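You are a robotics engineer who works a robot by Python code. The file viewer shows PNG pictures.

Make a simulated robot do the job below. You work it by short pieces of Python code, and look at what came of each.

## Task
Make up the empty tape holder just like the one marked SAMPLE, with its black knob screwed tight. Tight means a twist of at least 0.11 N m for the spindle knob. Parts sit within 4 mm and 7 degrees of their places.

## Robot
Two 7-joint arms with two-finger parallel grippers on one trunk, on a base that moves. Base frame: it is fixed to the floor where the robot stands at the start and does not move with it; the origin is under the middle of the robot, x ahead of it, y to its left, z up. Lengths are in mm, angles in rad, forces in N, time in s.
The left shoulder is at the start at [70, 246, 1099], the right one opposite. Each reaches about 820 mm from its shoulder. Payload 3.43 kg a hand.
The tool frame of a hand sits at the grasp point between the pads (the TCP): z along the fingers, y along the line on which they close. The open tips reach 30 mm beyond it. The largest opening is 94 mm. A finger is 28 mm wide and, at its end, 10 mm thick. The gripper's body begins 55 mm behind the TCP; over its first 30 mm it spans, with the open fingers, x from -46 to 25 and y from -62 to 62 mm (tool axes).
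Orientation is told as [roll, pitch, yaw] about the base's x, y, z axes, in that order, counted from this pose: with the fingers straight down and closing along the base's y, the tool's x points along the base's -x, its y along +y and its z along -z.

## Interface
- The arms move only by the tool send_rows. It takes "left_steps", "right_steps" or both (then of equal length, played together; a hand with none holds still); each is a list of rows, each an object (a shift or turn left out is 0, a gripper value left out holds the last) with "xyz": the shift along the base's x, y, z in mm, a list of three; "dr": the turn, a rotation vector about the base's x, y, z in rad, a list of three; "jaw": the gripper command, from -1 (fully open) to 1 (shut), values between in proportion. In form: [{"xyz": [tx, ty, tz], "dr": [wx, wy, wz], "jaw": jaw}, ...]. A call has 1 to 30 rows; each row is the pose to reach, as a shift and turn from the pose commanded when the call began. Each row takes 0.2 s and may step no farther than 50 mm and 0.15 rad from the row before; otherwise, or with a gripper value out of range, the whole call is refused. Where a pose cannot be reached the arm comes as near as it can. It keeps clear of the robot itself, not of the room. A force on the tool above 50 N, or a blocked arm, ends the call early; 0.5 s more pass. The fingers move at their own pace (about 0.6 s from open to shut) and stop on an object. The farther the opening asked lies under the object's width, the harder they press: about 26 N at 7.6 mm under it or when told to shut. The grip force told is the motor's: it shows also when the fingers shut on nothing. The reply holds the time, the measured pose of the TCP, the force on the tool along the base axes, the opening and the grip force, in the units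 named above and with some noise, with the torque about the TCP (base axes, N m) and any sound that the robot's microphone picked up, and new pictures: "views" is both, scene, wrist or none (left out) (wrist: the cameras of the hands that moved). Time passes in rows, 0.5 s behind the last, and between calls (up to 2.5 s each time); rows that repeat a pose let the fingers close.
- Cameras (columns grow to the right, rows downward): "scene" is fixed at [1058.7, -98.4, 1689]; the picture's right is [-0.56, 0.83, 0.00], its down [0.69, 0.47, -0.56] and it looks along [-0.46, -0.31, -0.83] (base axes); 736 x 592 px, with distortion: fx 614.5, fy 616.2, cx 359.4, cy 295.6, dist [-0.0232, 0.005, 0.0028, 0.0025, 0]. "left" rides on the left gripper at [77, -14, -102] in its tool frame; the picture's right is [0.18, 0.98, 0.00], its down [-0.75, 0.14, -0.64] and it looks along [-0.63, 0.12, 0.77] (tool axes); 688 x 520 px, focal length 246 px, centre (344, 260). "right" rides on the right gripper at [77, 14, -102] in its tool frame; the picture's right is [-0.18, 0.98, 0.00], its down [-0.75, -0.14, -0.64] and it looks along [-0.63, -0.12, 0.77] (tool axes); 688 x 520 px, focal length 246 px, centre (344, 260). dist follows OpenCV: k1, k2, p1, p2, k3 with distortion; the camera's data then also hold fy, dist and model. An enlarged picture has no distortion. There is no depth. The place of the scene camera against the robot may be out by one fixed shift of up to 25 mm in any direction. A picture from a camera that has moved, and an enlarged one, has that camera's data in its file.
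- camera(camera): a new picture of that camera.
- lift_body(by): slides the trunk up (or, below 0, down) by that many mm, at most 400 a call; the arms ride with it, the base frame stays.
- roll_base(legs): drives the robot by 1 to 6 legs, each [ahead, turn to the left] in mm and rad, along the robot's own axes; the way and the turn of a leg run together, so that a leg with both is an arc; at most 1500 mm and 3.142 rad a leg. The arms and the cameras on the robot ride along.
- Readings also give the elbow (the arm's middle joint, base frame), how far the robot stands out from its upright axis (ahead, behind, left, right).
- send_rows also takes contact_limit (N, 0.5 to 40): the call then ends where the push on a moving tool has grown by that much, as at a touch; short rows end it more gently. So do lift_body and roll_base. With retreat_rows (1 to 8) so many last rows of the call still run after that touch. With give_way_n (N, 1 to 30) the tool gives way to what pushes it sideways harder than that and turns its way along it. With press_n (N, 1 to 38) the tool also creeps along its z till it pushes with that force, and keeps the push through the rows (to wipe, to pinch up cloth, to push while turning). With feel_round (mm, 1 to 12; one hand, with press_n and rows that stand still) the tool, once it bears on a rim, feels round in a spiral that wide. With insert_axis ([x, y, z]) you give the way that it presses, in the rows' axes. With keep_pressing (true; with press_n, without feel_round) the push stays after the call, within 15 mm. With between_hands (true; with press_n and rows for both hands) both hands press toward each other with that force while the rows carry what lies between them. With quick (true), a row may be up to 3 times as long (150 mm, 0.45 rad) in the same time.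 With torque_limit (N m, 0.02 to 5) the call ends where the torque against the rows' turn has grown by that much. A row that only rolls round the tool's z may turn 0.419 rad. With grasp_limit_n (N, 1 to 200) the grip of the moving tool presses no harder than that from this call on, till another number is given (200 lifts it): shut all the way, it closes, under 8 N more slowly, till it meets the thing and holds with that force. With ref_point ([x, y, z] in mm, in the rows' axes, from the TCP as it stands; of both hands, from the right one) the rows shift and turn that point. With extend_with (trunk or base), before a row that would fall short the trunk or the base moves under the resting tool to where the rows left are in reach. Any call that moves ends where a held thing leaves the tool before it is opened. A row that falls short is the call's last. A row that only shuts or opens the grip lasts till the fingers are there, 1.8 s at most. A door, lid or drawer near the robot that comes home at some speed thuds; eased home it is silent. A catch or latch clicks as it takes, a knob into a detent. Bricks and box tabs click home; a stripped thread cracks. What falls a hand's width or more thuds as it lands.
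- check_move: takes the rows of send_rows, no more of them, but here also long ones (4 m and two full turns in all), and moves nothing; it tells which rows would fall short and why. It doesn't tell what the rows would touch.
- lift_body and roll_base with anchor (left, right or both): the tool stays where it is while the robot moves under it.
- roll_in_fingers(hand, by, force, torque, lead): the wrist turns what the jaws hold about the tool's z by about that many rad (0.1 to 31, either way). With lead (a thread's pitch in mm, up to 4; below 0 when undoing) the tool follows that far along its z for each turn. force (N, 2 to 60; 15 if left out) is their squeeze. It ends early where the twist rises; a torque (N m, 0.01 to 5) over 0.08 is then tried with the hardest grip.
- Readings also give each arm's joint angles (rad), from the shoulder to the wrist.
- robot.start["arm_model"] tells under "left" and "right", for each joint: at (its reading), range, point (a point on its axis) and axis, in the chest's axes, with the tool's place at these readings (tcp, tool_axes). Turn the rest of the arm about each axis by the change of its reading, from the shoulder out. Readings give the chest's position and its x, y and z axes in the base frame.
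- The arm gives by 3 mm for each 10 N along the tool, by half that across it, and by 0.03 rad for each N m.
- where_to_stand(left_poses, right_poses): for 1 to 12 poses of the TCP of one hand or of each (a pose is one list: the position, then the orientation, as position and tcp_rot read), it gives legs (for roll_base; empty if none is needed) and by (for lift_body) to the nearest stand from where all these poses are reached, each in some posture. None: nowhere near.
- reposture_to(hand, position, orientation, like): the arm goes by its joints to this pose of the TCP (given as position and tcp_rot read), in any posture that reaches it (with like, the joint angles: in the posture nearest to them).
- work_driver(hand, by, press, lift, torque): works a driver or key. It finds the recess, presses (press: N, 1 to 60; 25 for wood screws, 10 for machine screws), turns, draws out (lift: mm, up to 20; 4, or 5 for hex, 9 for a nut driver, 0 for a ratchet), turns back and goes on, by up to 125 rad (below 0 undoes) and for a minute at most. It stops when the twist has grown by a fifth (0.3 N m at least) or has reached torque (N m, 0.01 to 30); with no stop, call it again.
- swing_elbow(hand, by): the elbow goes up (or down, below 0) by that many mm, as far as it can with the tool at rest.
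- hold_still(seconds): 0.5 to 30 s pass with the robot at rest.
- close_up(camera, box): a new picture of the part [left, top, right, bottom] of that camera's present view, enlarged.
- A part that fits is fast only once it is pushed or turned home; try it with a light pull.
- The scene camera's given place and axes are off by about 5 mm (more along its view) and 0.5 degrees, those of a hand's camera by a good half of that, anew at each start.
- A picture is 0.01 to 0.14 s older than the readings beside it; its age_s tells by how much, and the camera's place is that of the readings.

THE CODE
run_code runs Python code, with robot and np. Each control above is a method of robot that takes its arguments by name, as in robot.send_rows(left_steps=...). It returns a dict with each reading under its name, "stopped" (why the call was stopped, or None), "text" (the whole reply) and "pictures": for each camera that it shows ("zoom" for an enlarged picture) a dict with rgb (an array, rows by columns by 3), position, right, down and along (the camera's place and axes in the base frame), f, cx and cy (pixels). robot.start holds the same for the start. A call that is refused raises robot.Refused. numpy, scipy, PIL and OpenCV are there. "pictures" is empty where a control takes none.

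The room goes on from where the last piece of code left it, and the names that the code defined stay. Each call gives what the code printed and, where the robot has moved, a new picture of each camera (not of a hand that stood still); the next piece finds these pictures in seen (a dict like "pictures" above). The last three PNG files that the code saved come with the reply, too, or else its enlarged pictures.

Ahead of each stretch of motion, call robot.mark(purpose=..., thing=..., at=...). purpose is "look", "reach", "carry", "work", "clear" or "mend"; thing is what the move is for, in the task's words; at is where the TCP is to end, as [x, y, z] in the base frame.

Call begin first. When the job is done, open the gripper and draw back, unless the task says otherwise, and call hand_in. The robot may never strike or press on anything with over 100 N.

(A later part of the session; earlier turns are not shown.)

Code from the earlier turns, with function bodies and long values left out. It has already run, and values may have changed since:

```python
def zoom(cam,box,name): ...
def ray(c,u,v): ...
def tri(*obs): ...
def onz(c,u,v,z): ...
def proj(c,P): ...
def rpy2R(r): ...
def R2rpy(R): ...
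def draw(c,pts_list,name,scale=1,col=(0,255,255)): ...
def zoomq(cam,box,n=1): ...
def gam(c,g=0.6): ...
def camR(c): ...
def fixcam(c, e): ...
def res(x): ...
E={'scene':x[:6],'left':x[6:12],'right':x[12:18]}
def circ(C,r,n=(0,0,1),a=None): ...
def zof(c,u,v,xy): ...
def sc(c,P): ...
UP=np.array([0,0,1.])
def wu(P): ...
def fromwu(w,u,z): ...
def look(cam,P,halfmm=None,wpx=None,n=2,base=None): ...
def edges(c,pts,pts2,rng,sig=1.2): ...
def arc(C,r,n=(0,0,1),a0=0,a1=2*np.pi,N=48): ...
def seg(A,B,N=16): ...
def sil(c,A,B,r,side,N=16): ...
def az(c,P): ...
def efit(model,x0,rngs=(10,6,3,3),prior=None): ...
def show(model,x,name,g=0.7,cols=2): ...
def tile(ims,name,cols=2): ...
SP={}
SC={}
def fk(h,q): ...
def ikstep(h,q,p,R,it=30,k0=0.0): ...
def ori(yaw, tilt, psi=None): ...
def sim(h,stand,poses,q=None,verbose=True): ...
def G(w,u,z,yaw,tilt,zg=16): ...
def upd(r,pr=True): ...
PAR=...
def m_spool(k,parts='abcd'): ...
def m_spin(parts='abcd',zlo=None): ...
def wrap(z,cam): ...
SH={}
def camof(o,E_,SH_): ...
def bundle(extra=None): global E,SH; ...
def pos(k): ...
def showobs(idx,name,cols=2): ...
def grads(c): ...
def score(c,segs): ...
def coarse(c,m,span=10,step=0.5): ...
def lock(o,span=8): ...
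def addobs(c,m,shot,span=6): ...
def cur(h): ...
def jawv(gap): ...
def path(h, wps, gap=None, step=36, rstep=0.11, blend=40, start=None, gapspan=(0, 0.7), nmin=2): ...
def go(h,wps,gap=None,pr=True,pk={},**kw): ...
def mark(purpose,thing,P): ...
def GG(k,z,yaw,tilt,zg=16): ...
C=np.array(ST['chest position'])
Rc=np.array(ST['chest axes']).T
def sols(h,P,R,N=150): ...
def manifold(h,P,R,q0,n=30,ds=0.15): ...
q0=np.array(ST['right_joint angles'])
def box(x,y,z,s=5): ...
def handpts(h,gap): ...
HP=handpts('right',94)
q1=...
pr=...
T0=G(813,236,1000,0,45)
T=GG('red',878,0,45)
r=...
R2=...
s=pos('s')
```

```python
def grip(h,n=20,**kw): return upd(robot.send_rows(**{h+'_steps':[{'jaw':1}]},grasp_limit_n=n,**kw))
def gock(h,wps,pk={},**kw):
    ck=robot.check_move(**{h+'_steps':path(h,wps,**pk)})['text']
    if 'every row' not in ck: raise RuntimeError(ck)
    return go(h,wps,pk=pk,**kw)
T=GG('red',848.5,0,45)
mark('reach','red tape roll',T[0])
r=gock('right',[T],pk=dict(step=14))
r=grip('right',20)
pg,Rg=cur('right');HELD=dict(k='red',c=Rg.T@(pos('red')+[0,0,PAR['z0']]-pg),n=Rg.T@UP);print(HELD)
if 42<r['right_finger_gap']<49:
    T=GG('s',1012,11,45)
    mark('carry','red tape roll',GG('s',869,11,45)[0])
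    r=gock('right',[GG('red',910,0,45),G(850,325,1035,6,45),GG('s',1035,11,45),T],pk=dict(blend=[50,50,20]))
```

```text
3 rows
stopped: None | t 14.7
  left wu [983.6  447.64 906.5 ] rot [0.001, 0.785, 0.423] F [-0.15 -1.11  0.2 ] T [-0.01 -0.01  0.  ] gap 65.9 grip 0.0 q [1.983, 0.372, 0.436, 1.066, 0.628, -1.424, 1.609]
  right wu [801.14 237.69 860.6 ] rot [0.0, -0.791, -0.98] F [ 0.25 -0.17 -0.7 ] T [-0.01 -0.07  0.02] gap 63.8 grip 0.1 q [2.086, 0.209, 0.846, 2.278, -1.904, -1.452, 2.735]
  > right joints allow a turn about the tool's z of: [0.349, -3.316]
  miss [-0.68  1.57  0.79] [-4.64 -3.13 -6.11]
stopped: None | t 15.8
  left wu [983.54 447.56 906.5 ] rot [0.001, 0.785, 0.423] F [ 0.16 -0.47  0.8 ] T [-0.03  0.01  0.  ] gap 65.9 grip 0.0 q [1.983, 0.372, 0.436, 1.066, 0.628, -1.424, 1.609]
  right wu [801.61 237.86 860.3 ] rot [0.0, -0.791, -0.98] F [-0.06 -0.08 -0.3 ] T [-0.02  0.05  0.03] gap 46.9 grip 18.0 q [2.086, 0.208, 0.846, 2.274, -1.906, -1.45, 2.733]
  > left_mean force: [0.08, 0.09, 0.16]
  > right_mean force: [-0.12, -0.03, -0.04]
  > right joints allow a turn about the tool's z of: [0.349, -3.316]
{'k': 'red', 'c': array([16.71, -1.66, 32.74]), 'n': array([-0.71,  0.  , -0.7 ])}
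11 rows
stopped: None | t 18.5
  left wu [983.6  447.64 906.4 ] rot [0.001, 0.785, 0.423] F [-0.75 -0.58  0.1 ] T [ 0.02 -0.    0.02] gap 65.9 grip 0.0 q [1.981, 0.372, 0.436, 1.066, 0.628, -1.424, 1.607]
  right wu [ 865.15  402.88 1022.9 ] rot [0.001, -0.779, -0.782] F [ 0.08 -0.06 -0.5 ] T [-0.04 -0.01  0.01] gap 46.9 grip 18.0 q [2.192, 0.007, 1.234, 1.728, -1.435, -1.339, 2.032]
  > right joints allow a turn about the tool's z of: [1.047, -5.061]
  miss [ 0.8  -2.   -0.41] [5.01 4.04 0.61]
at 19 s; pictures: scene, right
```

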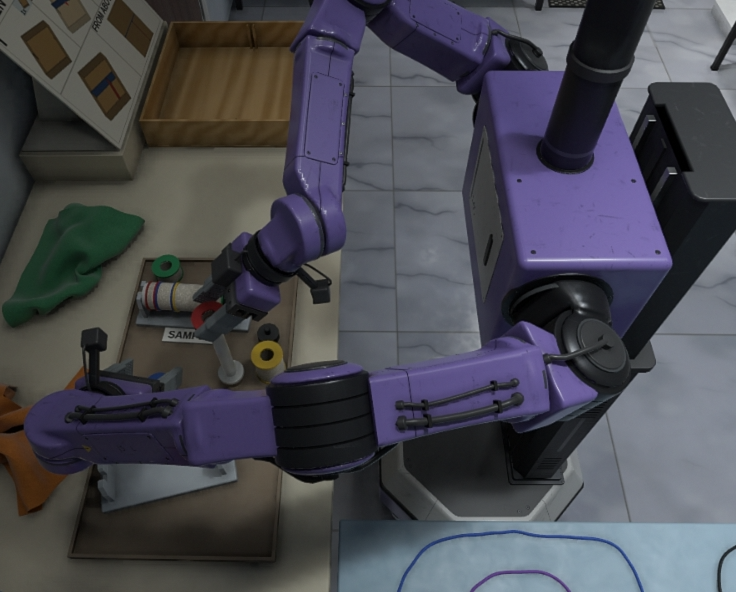

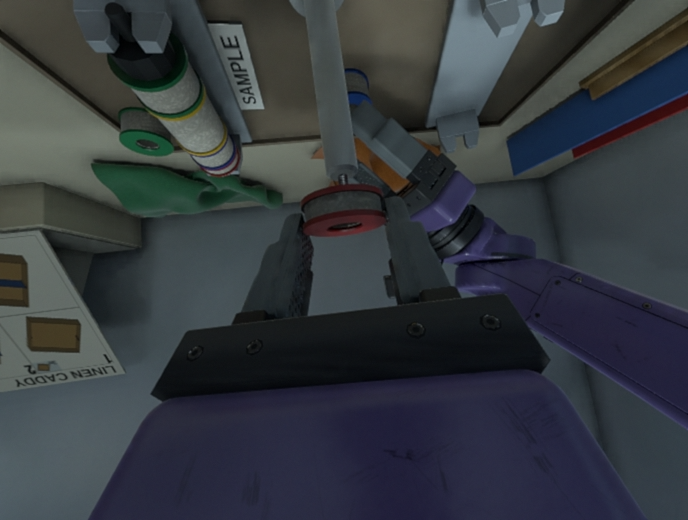

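```python
def azn(c,Cc,n):
    e=circ([0,0,0],1,n,np.array([0,np.pi/2]));v=c['position']-Cc;return np.arctan2(v@e[1],v@e[0])
def spoolsegs(c,Bc,n,h,parts='abcd',w=1.15):
    n=n/np.linalg.norm(n);a=azn(c,Bc,n);o=[];p=PAR
    if 'a' in parts:o.append(arc(Bc+n*h,p['R'],n,a+np.pi-w,a+np.pi+w,20))
    if 'b' in parts:o.append(arc(Bc+n*h,p['Ri'],n,a-1.3,a+1.3,12))
    if 'c' in parts:o.append(arc(Bc,p['R'],n,a-w,a+w,20))
    if 'd' in parts:o.append(arc(Bc+n*(h-p['t']),p['R'],n,a-w,a+w,20))
    if 'e' in parts:o+=[sil(c,Bc+n*5,Bc+n*(h-6),22.5,s,6) for s in(-1,1)]
    return o
def fitheld(cams,B0,h,span=3,tiltprior=0.05):
    def model(x): return [(c,s) for c,parts in cams for s in spoolsegs(c,B0+x[:3],np.array([x[3],x[4],1.]),h,parts)]
    g=np.arange(-span,span+.01,span/6);c,parts=cams[0]
    best=max((sum(score(c,spoolsegs(c,B0+[a,b,d],UP,h,parts)) for c,parts in cams),a,b,d) for a in g for b in g for d in(-1,-.5,0,.5,1))
    x,e=efit(model,list(best[1:])+[0,0],(6,4,3,2.5),prior=lambda x:x[3:]/tiltprior)
    print('bottom centre',wu(B0+x[:3]),'tilt deg',np.degrees(wu([x[3],x[4],0])[:2]),'err',round(e,2))
    return B0+x[:3],np.array([x[3],x[4],1.]),show(model,x,None)
p,R=cur('right');c0=HELD['c'].copy();c0[1]=0;B0=p+R@c0;print('expected',wu(B0))
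a=look('right',B0,wpx=130);b=look('scene',B0,30);a2=look('right',pos('s')+[0,0,915],wpx=260)
addobs(a2,m_spin('ac'),'R3');bundle();print('spindle',wu(pos('s')))
def recam(c,shot=None):
    c2=fixcam(c['raw'],E[c['cam']])
    if shot in SH: c2=fixcam(c2,SH[shot])
    c2.update(rgb=c['rgb'],raw=c['raw'],cam=c['cam']);return c2
a=recam(a,'R3');b=recam(b)
Bc,n,ims=fitheld([(a,'abcd'),(b,'ab')],B0,16.1)
tile(ims,'a.png');print('offset',wu(Bc-pos('s')))
```

```text
expected [876.06 405.03 987.86]
right R3 offset wu [-0.79  0.75] 0.26 n 41
scene [  4.94   4.62 -19.61] [-4.   -4.06  1.6 ]
left [-2.16  0.22  0.63] [2.18 2.99 0.31]
right [-2.09 -3.67 -0.02] [ 1.52 -2.73 -1.88]
{'z0': (825.38, 0.31), 'R': (23.85, 0.04), 'Ri': (10.89, 0.05), 't': (3.1, 0.09), 'h_red': (16.18, 0.16), 'h_blue': (27.95, 0.18), 'h_yellow': (52.58, 0.25), 'h_green': (28.25, 0.26), 'sx': (828.92, 0.2), 'sy': (-495.09, 0.22), 'zf': (846.01, 0.52), 'Rf': (19.8, 0.12), 'Rs': (9.54, 0.03), 'zs': (971.62, 0.29), 'Rst': (2.97, 0.06), 'zst': (980.0, 20.0), 'pa': (13.59, 0.12), 'pb': (47.26, 0.12), 'pc': (29.91, 0.26), 'redx': (652.44, 0.2), 'redy': (-539.77, 0.22), 'bluex': (913.27, 0.24), 'bluey': (-566.49, 0.24), 'yellowx': (785.19, 0.22), 'yellowy': (-453.32, 0.26), 'greenx': (740.89, 0.25), 'greeny': (-717.82, 0.29)}
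prior max 1.72 edge med [0.23, 0.33, 1.0, 0.21, 0.22, 0.33, 0.4, 0.23, 0.2, 0.29, 0.27, 0.17, 0.17, 0.53, 0.21, 0.27, 0.36, 0.32]
spindle [875.4  407.29   0.  ]
bottom centre [876.92 405.22 988.11] tilt deg [0.62 0.23] err 0.24
offset [  1.52  -2.07 988.11]
at 19 s; pictures: a.png
```

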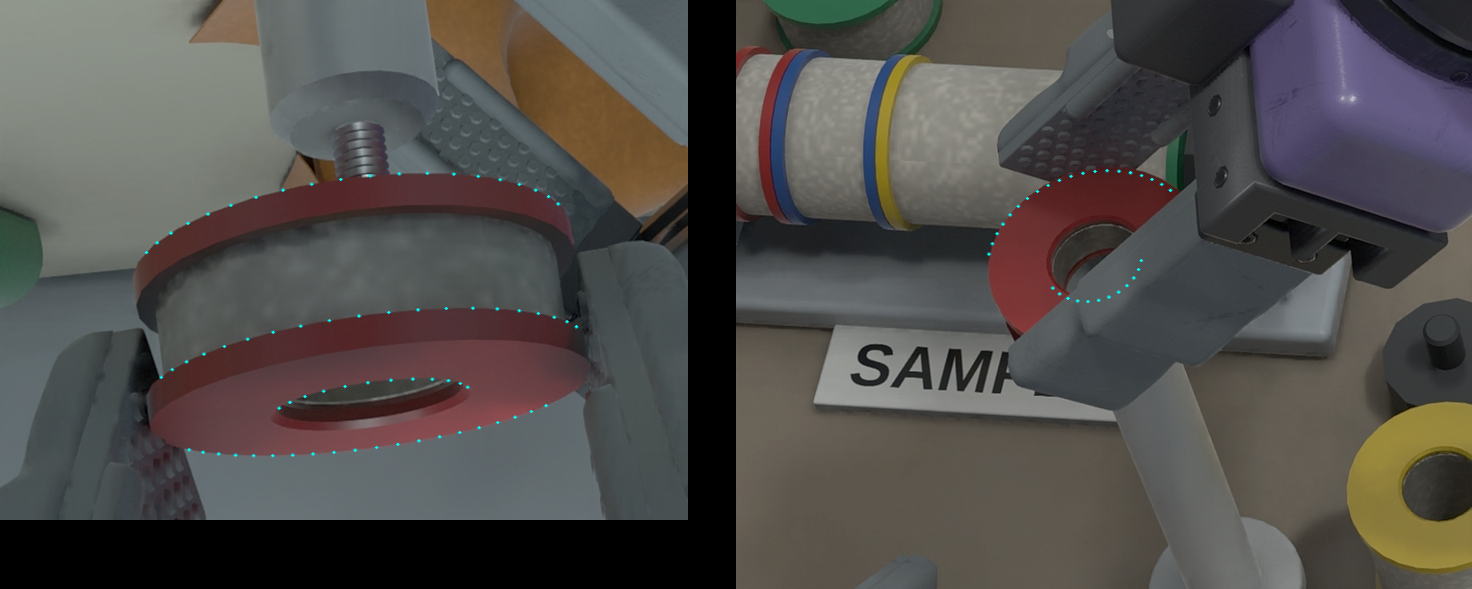

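```python
def setheld(h,Bc,n):
    p,R=cur(h);HELD.update(h=h,c=R.T@(Bc-p),n=R.T@(n/np.linalg.norm(n)))
def heldB():
    p,R=cur(HELD['h']);return p+R@HELD['c']
def toB(Bt,R=None):
    p,Rr=cur(HELD['h']);R=Rr if R is None else R;return np.asarray(Bt)-R@HELD['c'],R
setheld('right',Bc,n)
s=pos('s')
mark('carry','red tape roll',toB(s+[0,0,846.5])[0])
r=gock('right',[toB(s+[0,0,980]),toB(s+[0,0,955])],pk=dict(step=8,blend=3),contact_limit=4)
print('B',wu(heldB()-s))
if not r['stopped']:
    r=gock('right',[toB(s+[0,0,940]),toB(s+[0,0,846.3])],pk=dict(step=12,blend=3),contact_limit=5)
    print('B',wu(heldB()-s))
```

```text
7 rows
stopped: None | t 20.6
  left wu [983.65 447.72 906.5 ] rot [0.001, 0.785, 0.423] F [-0.5   0.34  0.  ] T [ 0.02 -0.02 -0.03] gap 65.9 grip 0.0 q [1.984, 0.372, 0.436, 1.066, 0.628, -1.424, 1.609]
  right wu [863.87 405.44 989.2 ] rot [0.001, -0.779, -0.782] F [ 0.05 -0.64 -0.7 ] T [ 0.01 -0.01  0.01] gap 46.9 grip 18.5 q [2.15, -0.024, 1.19, 1.738, -1.51, -1.311, 2.093]
  > right joints allow a turn about the tool's z of: [0.873, -5.061]
  miss [ 0.23  0.49 -0.59] [0. 0. 0.]
B [  0.23   0.49 954.41]
12 rows
stopped: None | t 25.5
  left wu [983.65 447.72 906.4 ] rot [0.001, 0.785, 0.423] F [-0.08  0.06 -0.5 ] T [-0.01 -0.02  0.  ] gap 65.9 grip 0.1 q [1.983, 0.372, 0.436, 1.066, 0.628, -1.424, 1.609]
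  right wu [864.21 405.57 882.6 ] rot [0.001, -0.779, -0.782] F [-0.74  0.51 -0.2 ] T [ 0.04 -0.    0.02] gap 46.9 grip 18.5 q [1.984, -0.131, 1.021, 1.709, -1.761, -1.225, 2.271]
  > right joints allow a turn about the tool's z of: [0.698, -4.363]
  miss [0.57 0.63 1.51] [0. 0. 0.]
B [  0.57   0.63 847.81]
at 26 s; pictures: scene, right
```

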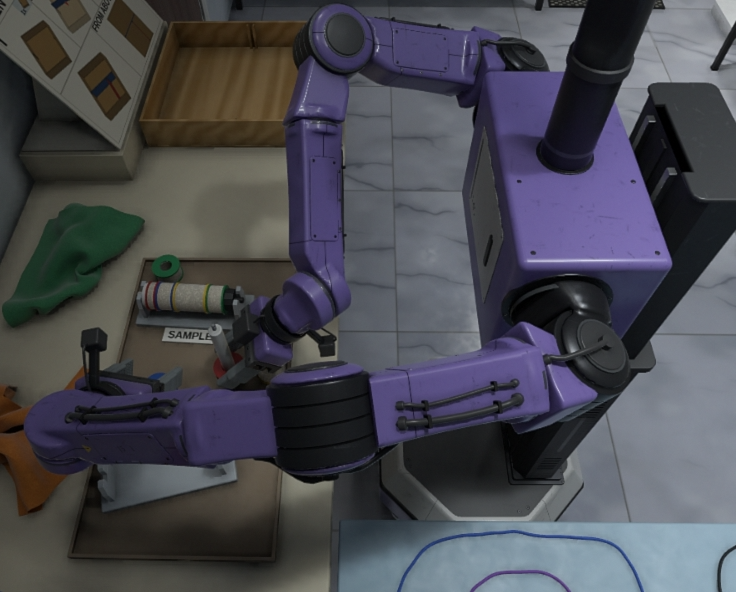

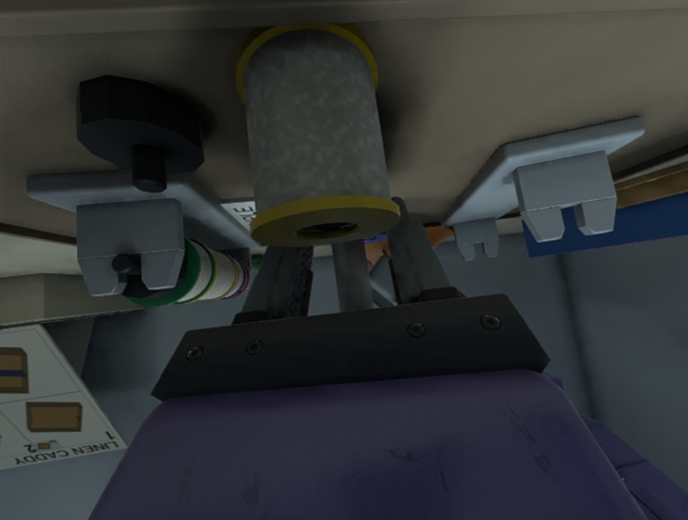

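```python
R4={'holdN':look('right',fromwu(871,541,865),wpx=150),'holdF':look('right',fromwu(1022,580,865),wpx=115),'samp':look('right',fromwu(869,293,865),wpx=170),'yellow':look('right',pos('yellow')+[0,0,852],wpx=330),'knob':look('right',fromwu(823,333,840),wpx=190)}
r=gock('right',[toB(s+[0,0,844.0])],pk=dict(step=1.2),contact_limit=3)
print('B',wu(heldB()-s))
a=look('left',s+[0,0,850],40)
tile([gam(R4['holdN'],.6)['rgb'],gam(R4['holdF'],.6)['rgb'],gam(R4['samp'],.6)['rgb'],gam(a,.8)['rgb']],'a.png')
```

```text
5 rows
stopped: stopped in row 4 (right hand): the force on the tool changed by as much as was asked; the commanded pose now lies on the row's line, as far along as the tool got | t 26.9
  left wu [983.46 447.61 906.4 ] rot [0.001, 0.785, 0.423] F [ 0.39 -0.14 -0.1 ] T [ 0.   -0.01 -0.01] gap 65.9 grip 0.0 q [1.983, 0.372, 0.436, 1.066, 0.628, -1.424, 1.609]
  right wu [863.29 405.47 882.7 ] rot [-0.001, -0.785, -0.781] F [0.53 0.24 0.3 ] T [-0.    0.01  0.  ] gap 46.9 grip 18.1 q [1.986, -0.134, 1.019, 1.71, -1.766, -1.227, 2.279]
  > right joints allow a turn about the tool's z of: [0.698, -4.189]
  > stopped in row 4 (right hand): the force on the tool changed by as much as was asked; the commanded pose now lies on the row's line, as far along as the tool got
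  miss [-0.35  0.53  3.91] [-5.23 -3.26 -0.41]
B [ -0.13   0.51 847.98]
at 27 s; pictures: scene, a.png
```

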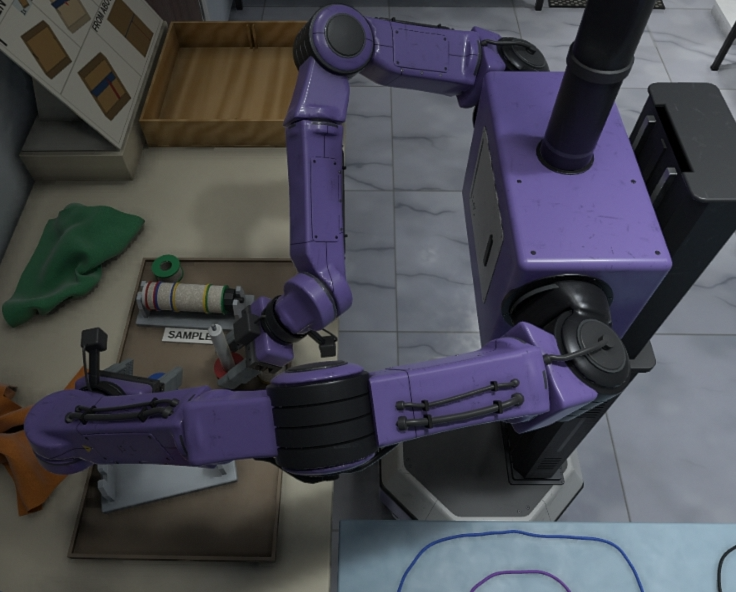

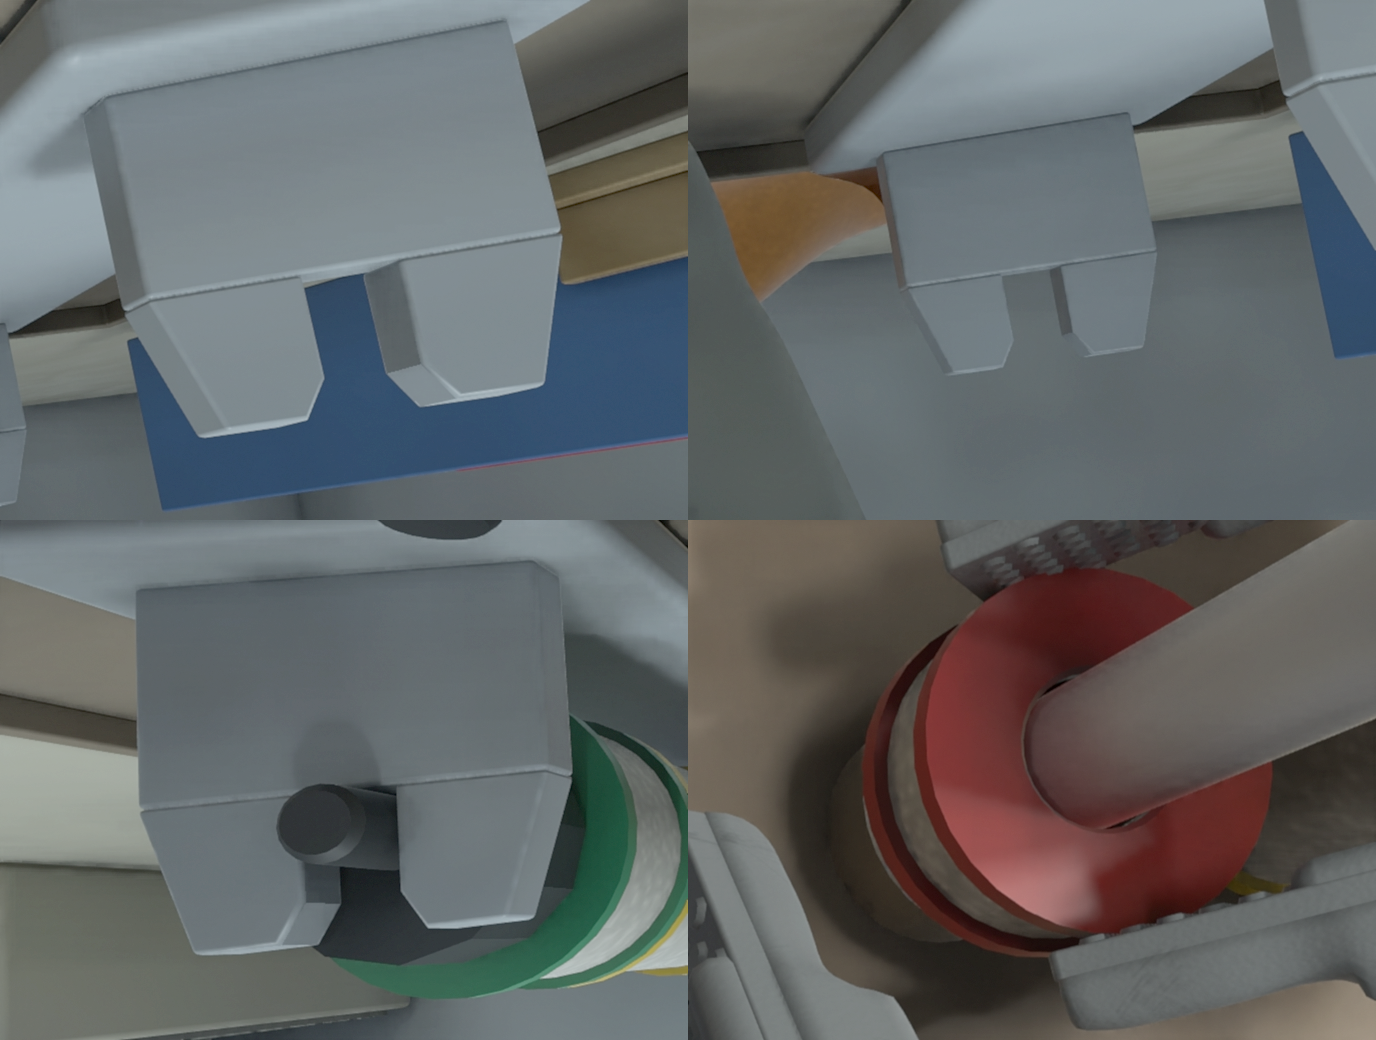

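```python
def opn(h,gap): return upd(robot.send_rows(**{h+'_steps':[{'jaw':jawv(gap)}]}))
mark('clear','red tape roll',cur('right')[0])
r=opn('right',64)
T=GG('yellow',873,11,30)
mark('reach','yellow tape roll',T[0])
r=gock('right',[T],pk=dict(step=20))
print('gap',r['right_finger_gap'])
if not r['stopped']:
    r=grip('right',20)
    setheld('right',pos('yellow')+[0,0,PAR['z0']],UP);print(HELD);HELD['c'][1]=0;HY=dict(HELD)
    if 42<r['right_finger_gap']<49:
        T=G(785,318,1040,15,30)
        mark('carry','yellow tape roll',T[0])
        r=gock('right',[G(812,393,940,11,30),T],pk=dict(blend=40))
```

```text
stopped: None | t 27.4
  left wu [983.6  447.64 906.5 ] rot [0.001, 0.785, 0.423] F [0.39 0.22 0.2 ] T [ 0.03 -0.01  0.03] gap 65.9 grip 0.0 q [1.983, 0.372, 0.436, 1.066, 0.628, -1.424, 1.609]
  right wu [863.4  405.64 882.4 ] rot [-0.002, -0.785, -0.781] F [-0.2  -0.83 -0.6 ] T [0.04 0.01 0.  ] gap 63.8 grip 0.1 q [1.986, -0.134, 1.018, 1.71, -1.766, -1.227, 2.279]
  > left_mean force: [-0.18, 0.1, -0.32]
  > right_mean force: [0.02, 0.15, 0.02]
  > right joints allow a turn about the tool's z of: [0.698, -4.189]
5 rows
stopped: None | t 28.9
  left wu [983.51 447.7  906.5 ] rot [0.001, 0.785, 0.423] F [ 0.08 -0.78  0.2 ] T [-0.01  0.01  0.02] gap 65.9 grip 0.1 q [1.983, 0.372, 0.436, 1.066, 0.628, -1.424, 1.609]
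  right wu [808.12 393.15 885.5 ] rot [0.005, -0.527, -0.785] F [ 0.02 -0.5   0.4 ] T [ 0.    0.   -0.01] gap 63.8 grip 0.1 q [2.016, -0.061, 1.114, 1.798, -1.45, -1.243, 2.114]
  > right joints allow a turn about the tool's z of: [0.873, -5.061]
  miss [-0.29  0.06 -1.36] [ 0.66 -5.46 -0.59]
gap 63.8
stopped: None | t 30.0
  left wu [983.6  447.64 906.5 ] rot [0.001, 0.785, 0.423] F [-0.01 -0.72 -0.2 ] T [-0.03  0.02  0.  ] gap 65.9 grip 0.0 q [1.983, 0.372, 0.436, 1.066, 0.628, -1.424, 1.609]
  right wu [808.15 393.01 885.5 ] rot [0.003, -0.523, -0.785] F [0.  0.  0.9] T [-0.02 -0.01 -0.01] gap 46.9 grip 17.8 q [2.016, -0.063, 1.114, 1.798, -1.447, -1.244, 2.114]
  > left_mean force: [0.21, 0.1, -0.17]
  > right_mean force: [-0.18, -0.11, 0.24]
  > right joints allow a turn about the tool's z of: [0.873, -5.061]
{'k': 'red', 'c': array([22.86, -0.12, 56.22]), 'n': array([-0.5 ,  0.  , -0.87]), 'h': 'right'}
8 rows
stopped: None | t 32.1
  left wu [983.6  447.64 906.5 ] rot [0.001, 0.785, 0.423] F [-0.01 -1.08  1.7 ] T [0.01 0.04 0.01] gap 65.9 grip 0.0 q [1.983, 0.372, 0.436, 1.066, 0.628, -1.424, 1.609]
  right wu [ 777.03  315.02 1055.  ] rot [0.002, -0.526, -0.715] F [ 0.28  0.77 -0.4 ] T [-0.01 -0.05  0.  ] gap 47.4 grip 17.6 q [2.325, 0.347, 1.342, 2.075, -1.044, -1.428, 1.876]
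  > right joints allow a turn about the tool's z of: [1.571, -5.411]
  miss [-0.24 -0.91  1.14] [-0.26 -2.95 -1.91]
at 32 s; pictures: scene, right
```

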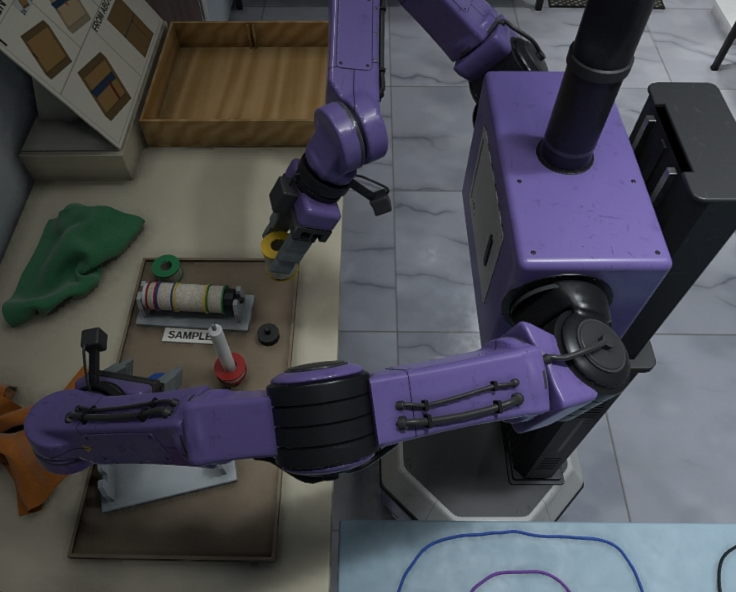

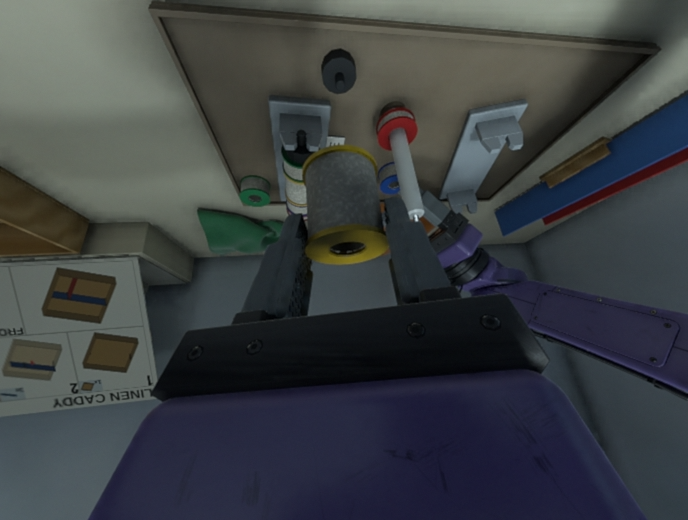

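```python
def spincheck(cam,zlo,wpx=None,parts='ac'):
    c=look(cam,pos('s')+[0,0,(zlo+975)/2],45,wpx=wpx);o=dict(raw=c['raw'],cam=cam,m=m_spin(parts,zlo),shot=None,c=c);lock(o,3);return o
o=spincheck('scene',900)
R5={'knob':look('right',fromwu(823,333,840),wpx=115),'hold':look('right',fromwu(920,553,860),wpx=165)}
SC['knob2']=look('scene',fromwu(823,333,840),40)
T=GG('blue',850,80,-45)
mark('reach','blue tape roll',T[0])
r=gock('left',[T],pk=dict(step=18))
r=grip('left',20)
setheld('left',pos('blue')+[0,0,PAR['z0']],UP);print(HELD);HELD['c'][1]=0
if 42<r['left_finger_gap']<49:
    s=pos('s');Rb=cur('left')[1]
    mark('carry','blue tape roll',toB(s+[0,0,863])[0])
    r=gock('left',[toB(fromwu(972,434,1008)),toB(s+[0,0,1010]),toB(s+[0,0,989])],pk=dict(blend=[50,20]))
    print('B',wu(heldB()-s))
```

```text
scene None offset wu [-0.56 -0.49] 0.03 n 42
4 rows
stopped: None | t 33.5
  left wu [983.68 447.22 860.5 ] rot [0.001, 0.785, 0.423] F [-0.27  1.03 -0.5 ] T [-0.    0.01 -0.01] gap 65.9 grip 0.1 q [1.878, 0.356, 0.44, 1.012, 0.628, -1.386, 1.539]
  right wu [ 777.36  315.15 1055.2 ] rot [0.002, -0.525, -0.71] F [-0.39 -0.22  0.3 ] T [ 0.04 -0.   -0.03] gap 47.1 grip 18.1 q [2.323, 0.349, 1.342, 2.073, -1.044, -1.428, 1.868]
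  > left joints allow a turn about the tool's z of: [5.061, -1.571]
  miss [-0.15 -0.85 -0.81] [ 0.81 -0.07 -0.08]
stopped: None | t 35.0
  left wu [983.51 447.34 860.4 ] rot [0.001, 0.785, 0.423] F [ 0.52 -0.48 -0.1 ] T [ 0.01 -0.01 -0.01] gap 46.9 grip 17.5 q [1.878, 0.356, 0.44, 1.014, 0.628, -1.386, 1.539]
  right wu [ 776.78  315.18 1054.7 ] rot [0.002, -0.525, -0.71] F [-0.86 -0.38  0.3 ] T [ 0.04 -0.04  0.  ] gap 47.1 grip 18.3 q [2.323, 0.349, 1.342, 2.075, -1.044, -1.426, 1.869]
  > left_mean force: [-0.04, 0.19, 0.19]
  > right_mean force: [-0.06, 0.2, -0.42]
  > left joints allow a turn about the tool's z of: [5.061, -1.571]
{'k': 'red', 'c': array([-17.3 ,  -0.21,  32.22]), 'n': array([ 0.71,  0.  , -0.71]), 'h': 'left'}
10 rows
stopped: None | t 37.5
  left wu [ 877.21  417.77 1023.2 ] rot [0.004, 0.786, 0.422] F [-0.83  0.2   0.2 ] T [ 0.03 -0.02  0.01] gap 46.9 grip 17.5 q [2.541, 0.492, 0.351, 1.686, 0.56, -1.255, 1.702]
  right wu [ 776.92  315.21 1054.6 ] rot [0.002, -0.525, -0.71] F [ 0.92  0.1  -0.6 ] T [ 0.03  0.01 -0.03] gap 47.1 grip 18.5 q [2.323, 0.349, 1.342, 2.075, -1.044, -1.426, 1.869]
  > left joints allow a turn about the tool's z of: [5.934, -1.571]
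  miss [-0.04  0.11 -0.82] [ 1.52  1.78 -3.12]
B [ -0.16   0.09 988.19]
at 38 s; pictures: scene, left, 170_zoom.png, 172_zoom.png, 173_zoom.png
```

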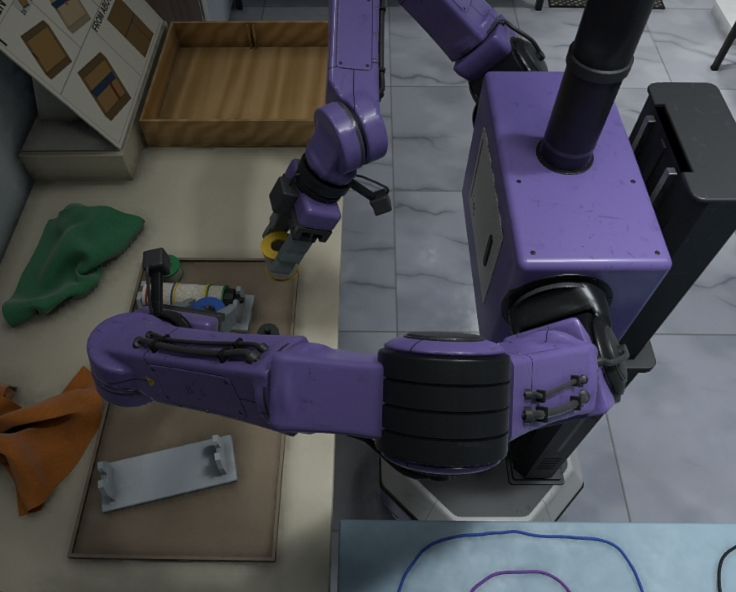

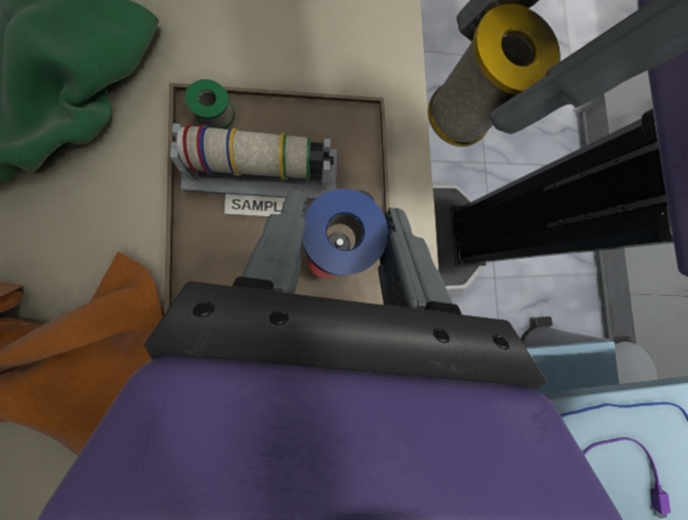

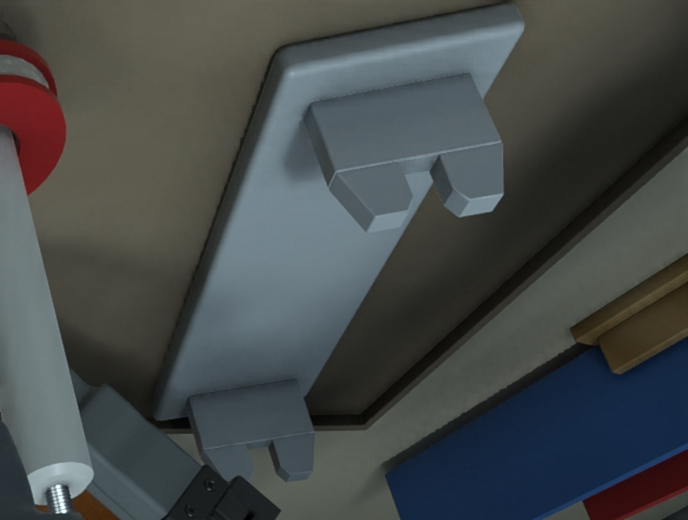

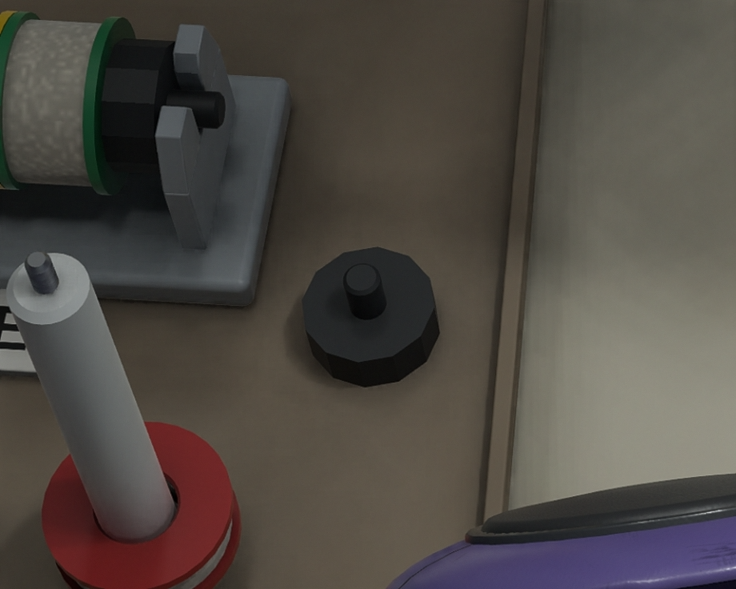

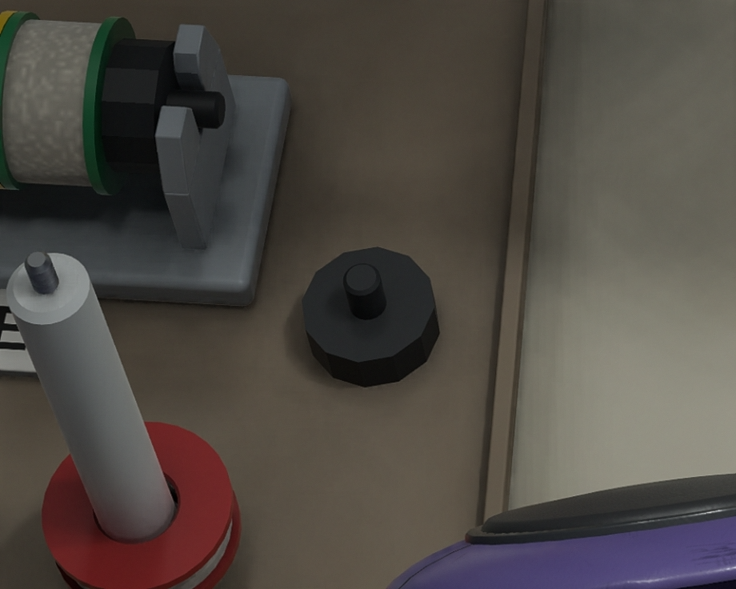

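```python
B0=heldB();a=look('left',B0+[0,0,20],wpx=125)
Bc,n,ims=fitheld([(a,'ab')],B0,28,span=2,tiltprior=0.003)
def mst(x): return [(a,arc([x[0],x[1],984.3],2.3,N=20)),(a,arc([x[0],x[1],971.6],9.5,a0=az(a,s)+2.0,a1=az(a,s)+4.3,N=16))]
def mb(x): return [(a,arc([x[0],x[1],B0[2]+28],23.85,a0=az(a,s)+1.9,a1=az(a,s)+4.6)),(a,arc([x[0],x[1],B0[2]+25],23.85,a0=az(a,s)-.5,a1=az(a,s)+1.2))]
xb,e=efit(mb,B0[:2],(8,5,3));print('spool',wu([*xb,0]),e)
xs,e=efit(mst,s[:2],(8,5,3));print('stud',wu([*xs,0]),e)
c=look('left',fromwu(785,318,1020),wpx=210)
tile([draw(gam(a,.8),[p for _,(p,_2) in mb(xb)+mst(xs)]+[circ([*xb,B0[2]],10.3)],None),gam(a,.8)['rgb']],'a.png')
L3={'green':look('left',pos('green')+[0,0,850],wpx=115),'samp':look('left',fromwu(948,287,875),wpx=190)}
```

```text
bottom centre [876.64 406.29 989.92] tilt deg [ 0.02 -0.01] err 0.25
spool [876.1  406.19   0.  ] 0.7365515659093573
stud [875.8  406.84   0.  ] 0.49322015201265346
at 38 s; pictures: a.png
```

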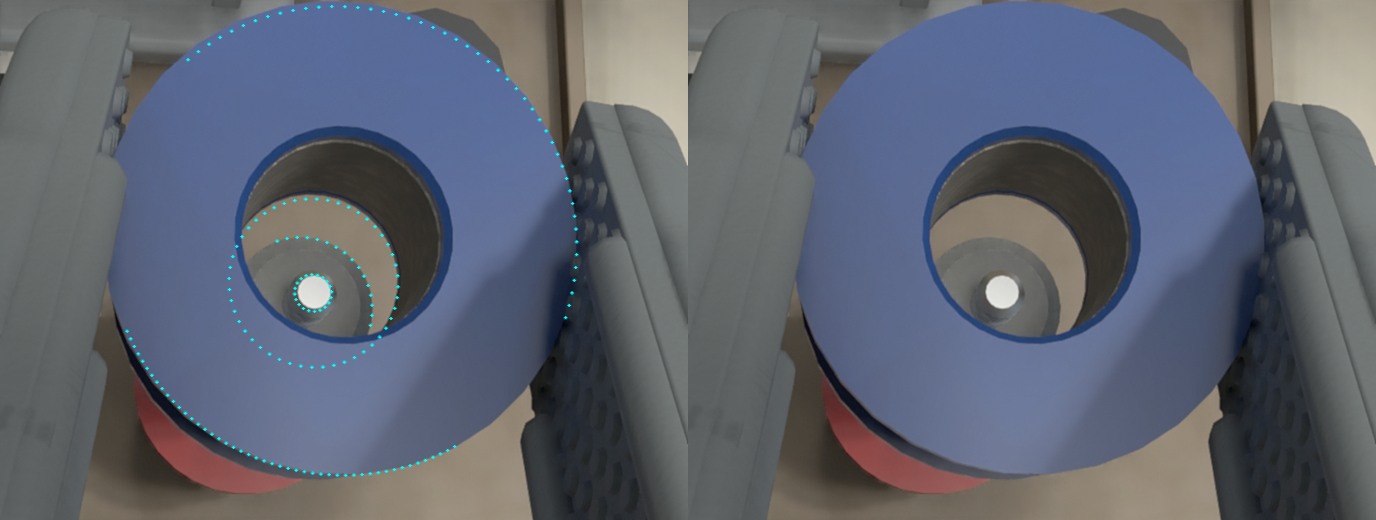

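```python
setheld('left',s+fromwu(0.3,-1.0,B0[2]+0.5),UP)
mark('carry','blue tape roll',toB(s+[0,0,863])[0])
r=gock('left',[toB(s+[0,0,980]),toB(s+[0,0,945])],pk=dict(step=8,blend=3),contact_limit=4)
print('B',wu(heldB()-s))
if not r['stopped']:
    rows=path('left',[toB(s+[0,0,930]),toB(s+[0,0,866])],step=12,blend=3)
    for k in range(5): rows.append({'xyz':list(np.array(rows[-1]['xyz'])-[0,0,1.2]),'dr':[0,0,0]})
    r=upd(robot.send_rows(left_steps=rows,contact_limit=4))
    print('B',wu(heldB()-s))
a=look('right',s+[0,0,870],wpx=115);tile([gam(a,.7)['rgb']],'a.png')
```

```text
8 rows
stopped: None | t 39.9
  left wu [877.92 419.71 980.4 ] rot [0.002, 0.786, 0.422] F [ 0.17 -0.11 -0.7 ] T [0.   0.   0.03] gap 46.9 grip 17.9 q [2.459, 0.497, 0.34, 1.7, 0.534, -1.169, 1.6]
  right wu [ 776.78  315.18 1054.7 ] rot [0.002, -0.525, -0.71] F [ 0.14  0.03 -0.4 ] T [-0.01  0.01 -0.01] gap 47.1 grip 18.8 q [2.323, 0.349, 1.342, 2.075, -1.044, -1.426, 1.869]
  > left joints allow a turn about the tool's z of: [5.411, -1.571]
  miss [1.01 0.94 0.89] [-1.29 -0.58  1.42]
B [  1.07   0.92 945.89]
stopped: stopped in row 14 (left hand): the force on the tool changed by as much as was asked; the commanded pose now lies on the row's line, as far along as the tool got | t 45.0
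  left wu [876.61 418.67 896.6 ] rot [0.002, 0.786, 0.422] F [-0.34 -0.86  1.  ] T [-0.04 -0.01  0.  ] gap 46.9 grip 17.4 q [2.265, 0.494, 0.349, 1.684, 0.503, -1.019, 1.419]
  right wu [ 776.56  315.21 1054.7 ] rot [0.002, -0.525, -0.71] F [-0.14 -0.03 -1.  ] T [-0.   -0.02 -0.01] gap 47.1 grip 18.0 q [2.323, 0.349, 1.342, 2.075, -1.044, -1.426, 1.869]
  > left joints allow a turn about the tool's z of: [5.236, -1.92]
  > stopped in row 14 (left hand): the force on the tool changed by as much as was asked; the commanded pose now lies on the row's line, as far along as the tool got
B [ -0.24  -0.12 862.09]
at 45 s; pictures: scene, left, a.png
```

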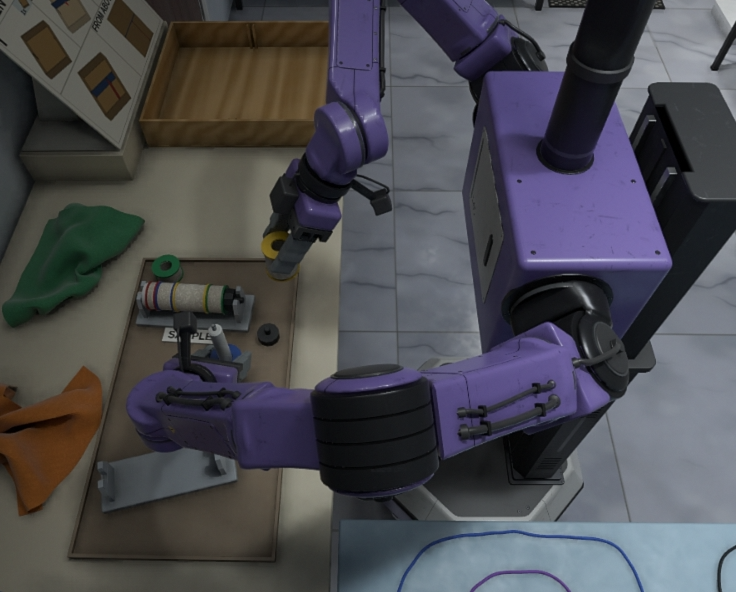

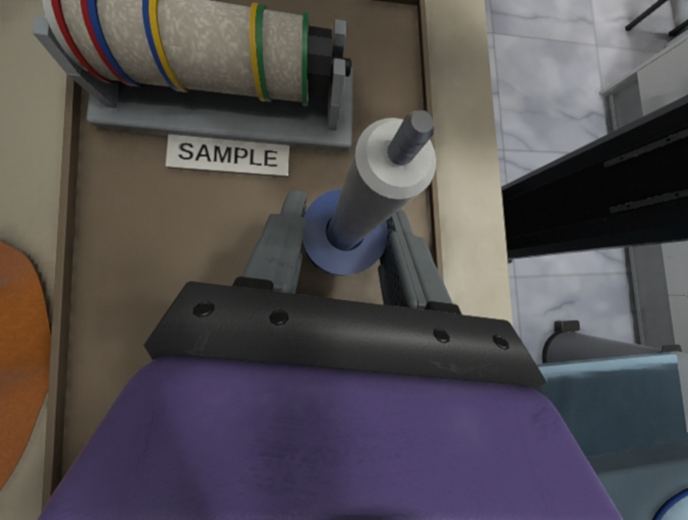

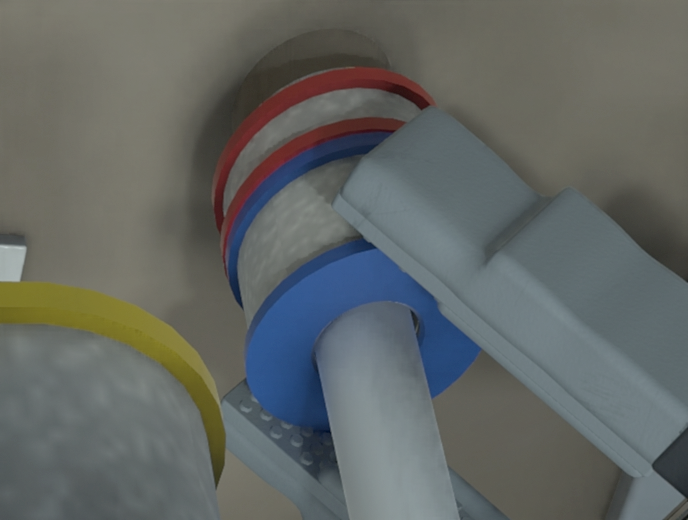

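```python
L4={'samp':look('left',fromwu(880,293,875),wpx=150),'sampF':look('left',fromwu(1015,283,875),wpx=150)}
T=G(875.3,490,935,90,-70)
mark('clear','blue tape roll',T[0])
r=opn('left',66)
r=gock('left',[T],pk=dict(step=25))
o1=spincheck('scene',925);o2=spincheck('left',915,wpx=220);o3=spincheck('right',915,wpx=130)
HELD=dict(HY);B0=heldB();print('expected',wu(B0))
a=look('right',B0+[0,0,26],wpx=175);b=look('scene',B0+[0,0,26],35);c=look('left',B0+[0,0,26],wpx=200)
Bc,n,ims=fitheld([(a,'abcde'),(b,'a')],B0,52.8)
tile(ims+[gam(L4['samp'])['rgb'],gam(L4['sampF'])['rgb']],'a.png')
```

```text
stopped: None | t 45.7
  left wu [875.6  417.18 897.4 ] rot [0.002, 0.786, 0.422] F [-0.14 -0.39  0.4 ] T [ 0.02  0.03 -0.01] gap 66.3 grip 0.0 q [2.267, 0.494, 0.349, 1.688, 0.501, -1.016, 1.417]
  right wu [ 776.64  315.16 1054.8 ] rot [0.002, -0.525, -0.71] F [ 1.11 -0.15 -0.5 ] T [-0.01  0.01  0.01] gap 47.1 grip 18.3 q [2.323, 0.349, 1.342, 2.075, -1.044, -1.426, 1.869]
  > left_mean force: [-0.13, -0.18, 0.21]
  > right_mean force: [0.03, 0.01, -0.51]
  > left joints allow a turn about the tool's z of: [5.236, -1.92]
7 rows
stopped: None | t 47.7
  left wu [874.76 506.86 939.6 ] rot [-0.004, 1.222, 0.592] F [-0.15 -0.75  0.5 ] T [ 0.01 -0.06 -0.01] gap 66.3 grip 0.0 q [2.248, 0.918, 0.346, 1.649, 0.689, -1.297, 1.381]
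  right wu [ 776.64  315.16 1054.7 ] rot [0.002, -0.525, -0.71] F [ 0.02 -0.5  -0.4 ] T [ 0.01 -0.01  0.03] gap 47.1 grip 18.3 q [2.323, 0.349, 1.342, 2.075, -1.044, -1.426, 1.869]
  > left joints allow a turn about the tool's z of: [4.887, -1.745]
  miss [-0.54  1.82 -0.87] [-1.28 -0.54 -1.15]
scene None offset wu [-0.58 -0.34] 0.01 n 42
left None offset wu [1.22 0.01] 0.29 n 42
right None offset wu [-0.21 -0.05] 0.12 n 34
expected [784.72 317.46 994.59]
bottom centre [785.16 318.34 993.55] tilt deg [-0.09 -0.03] err 0.24
at 48 s; pictures: scene, left, a.png
```

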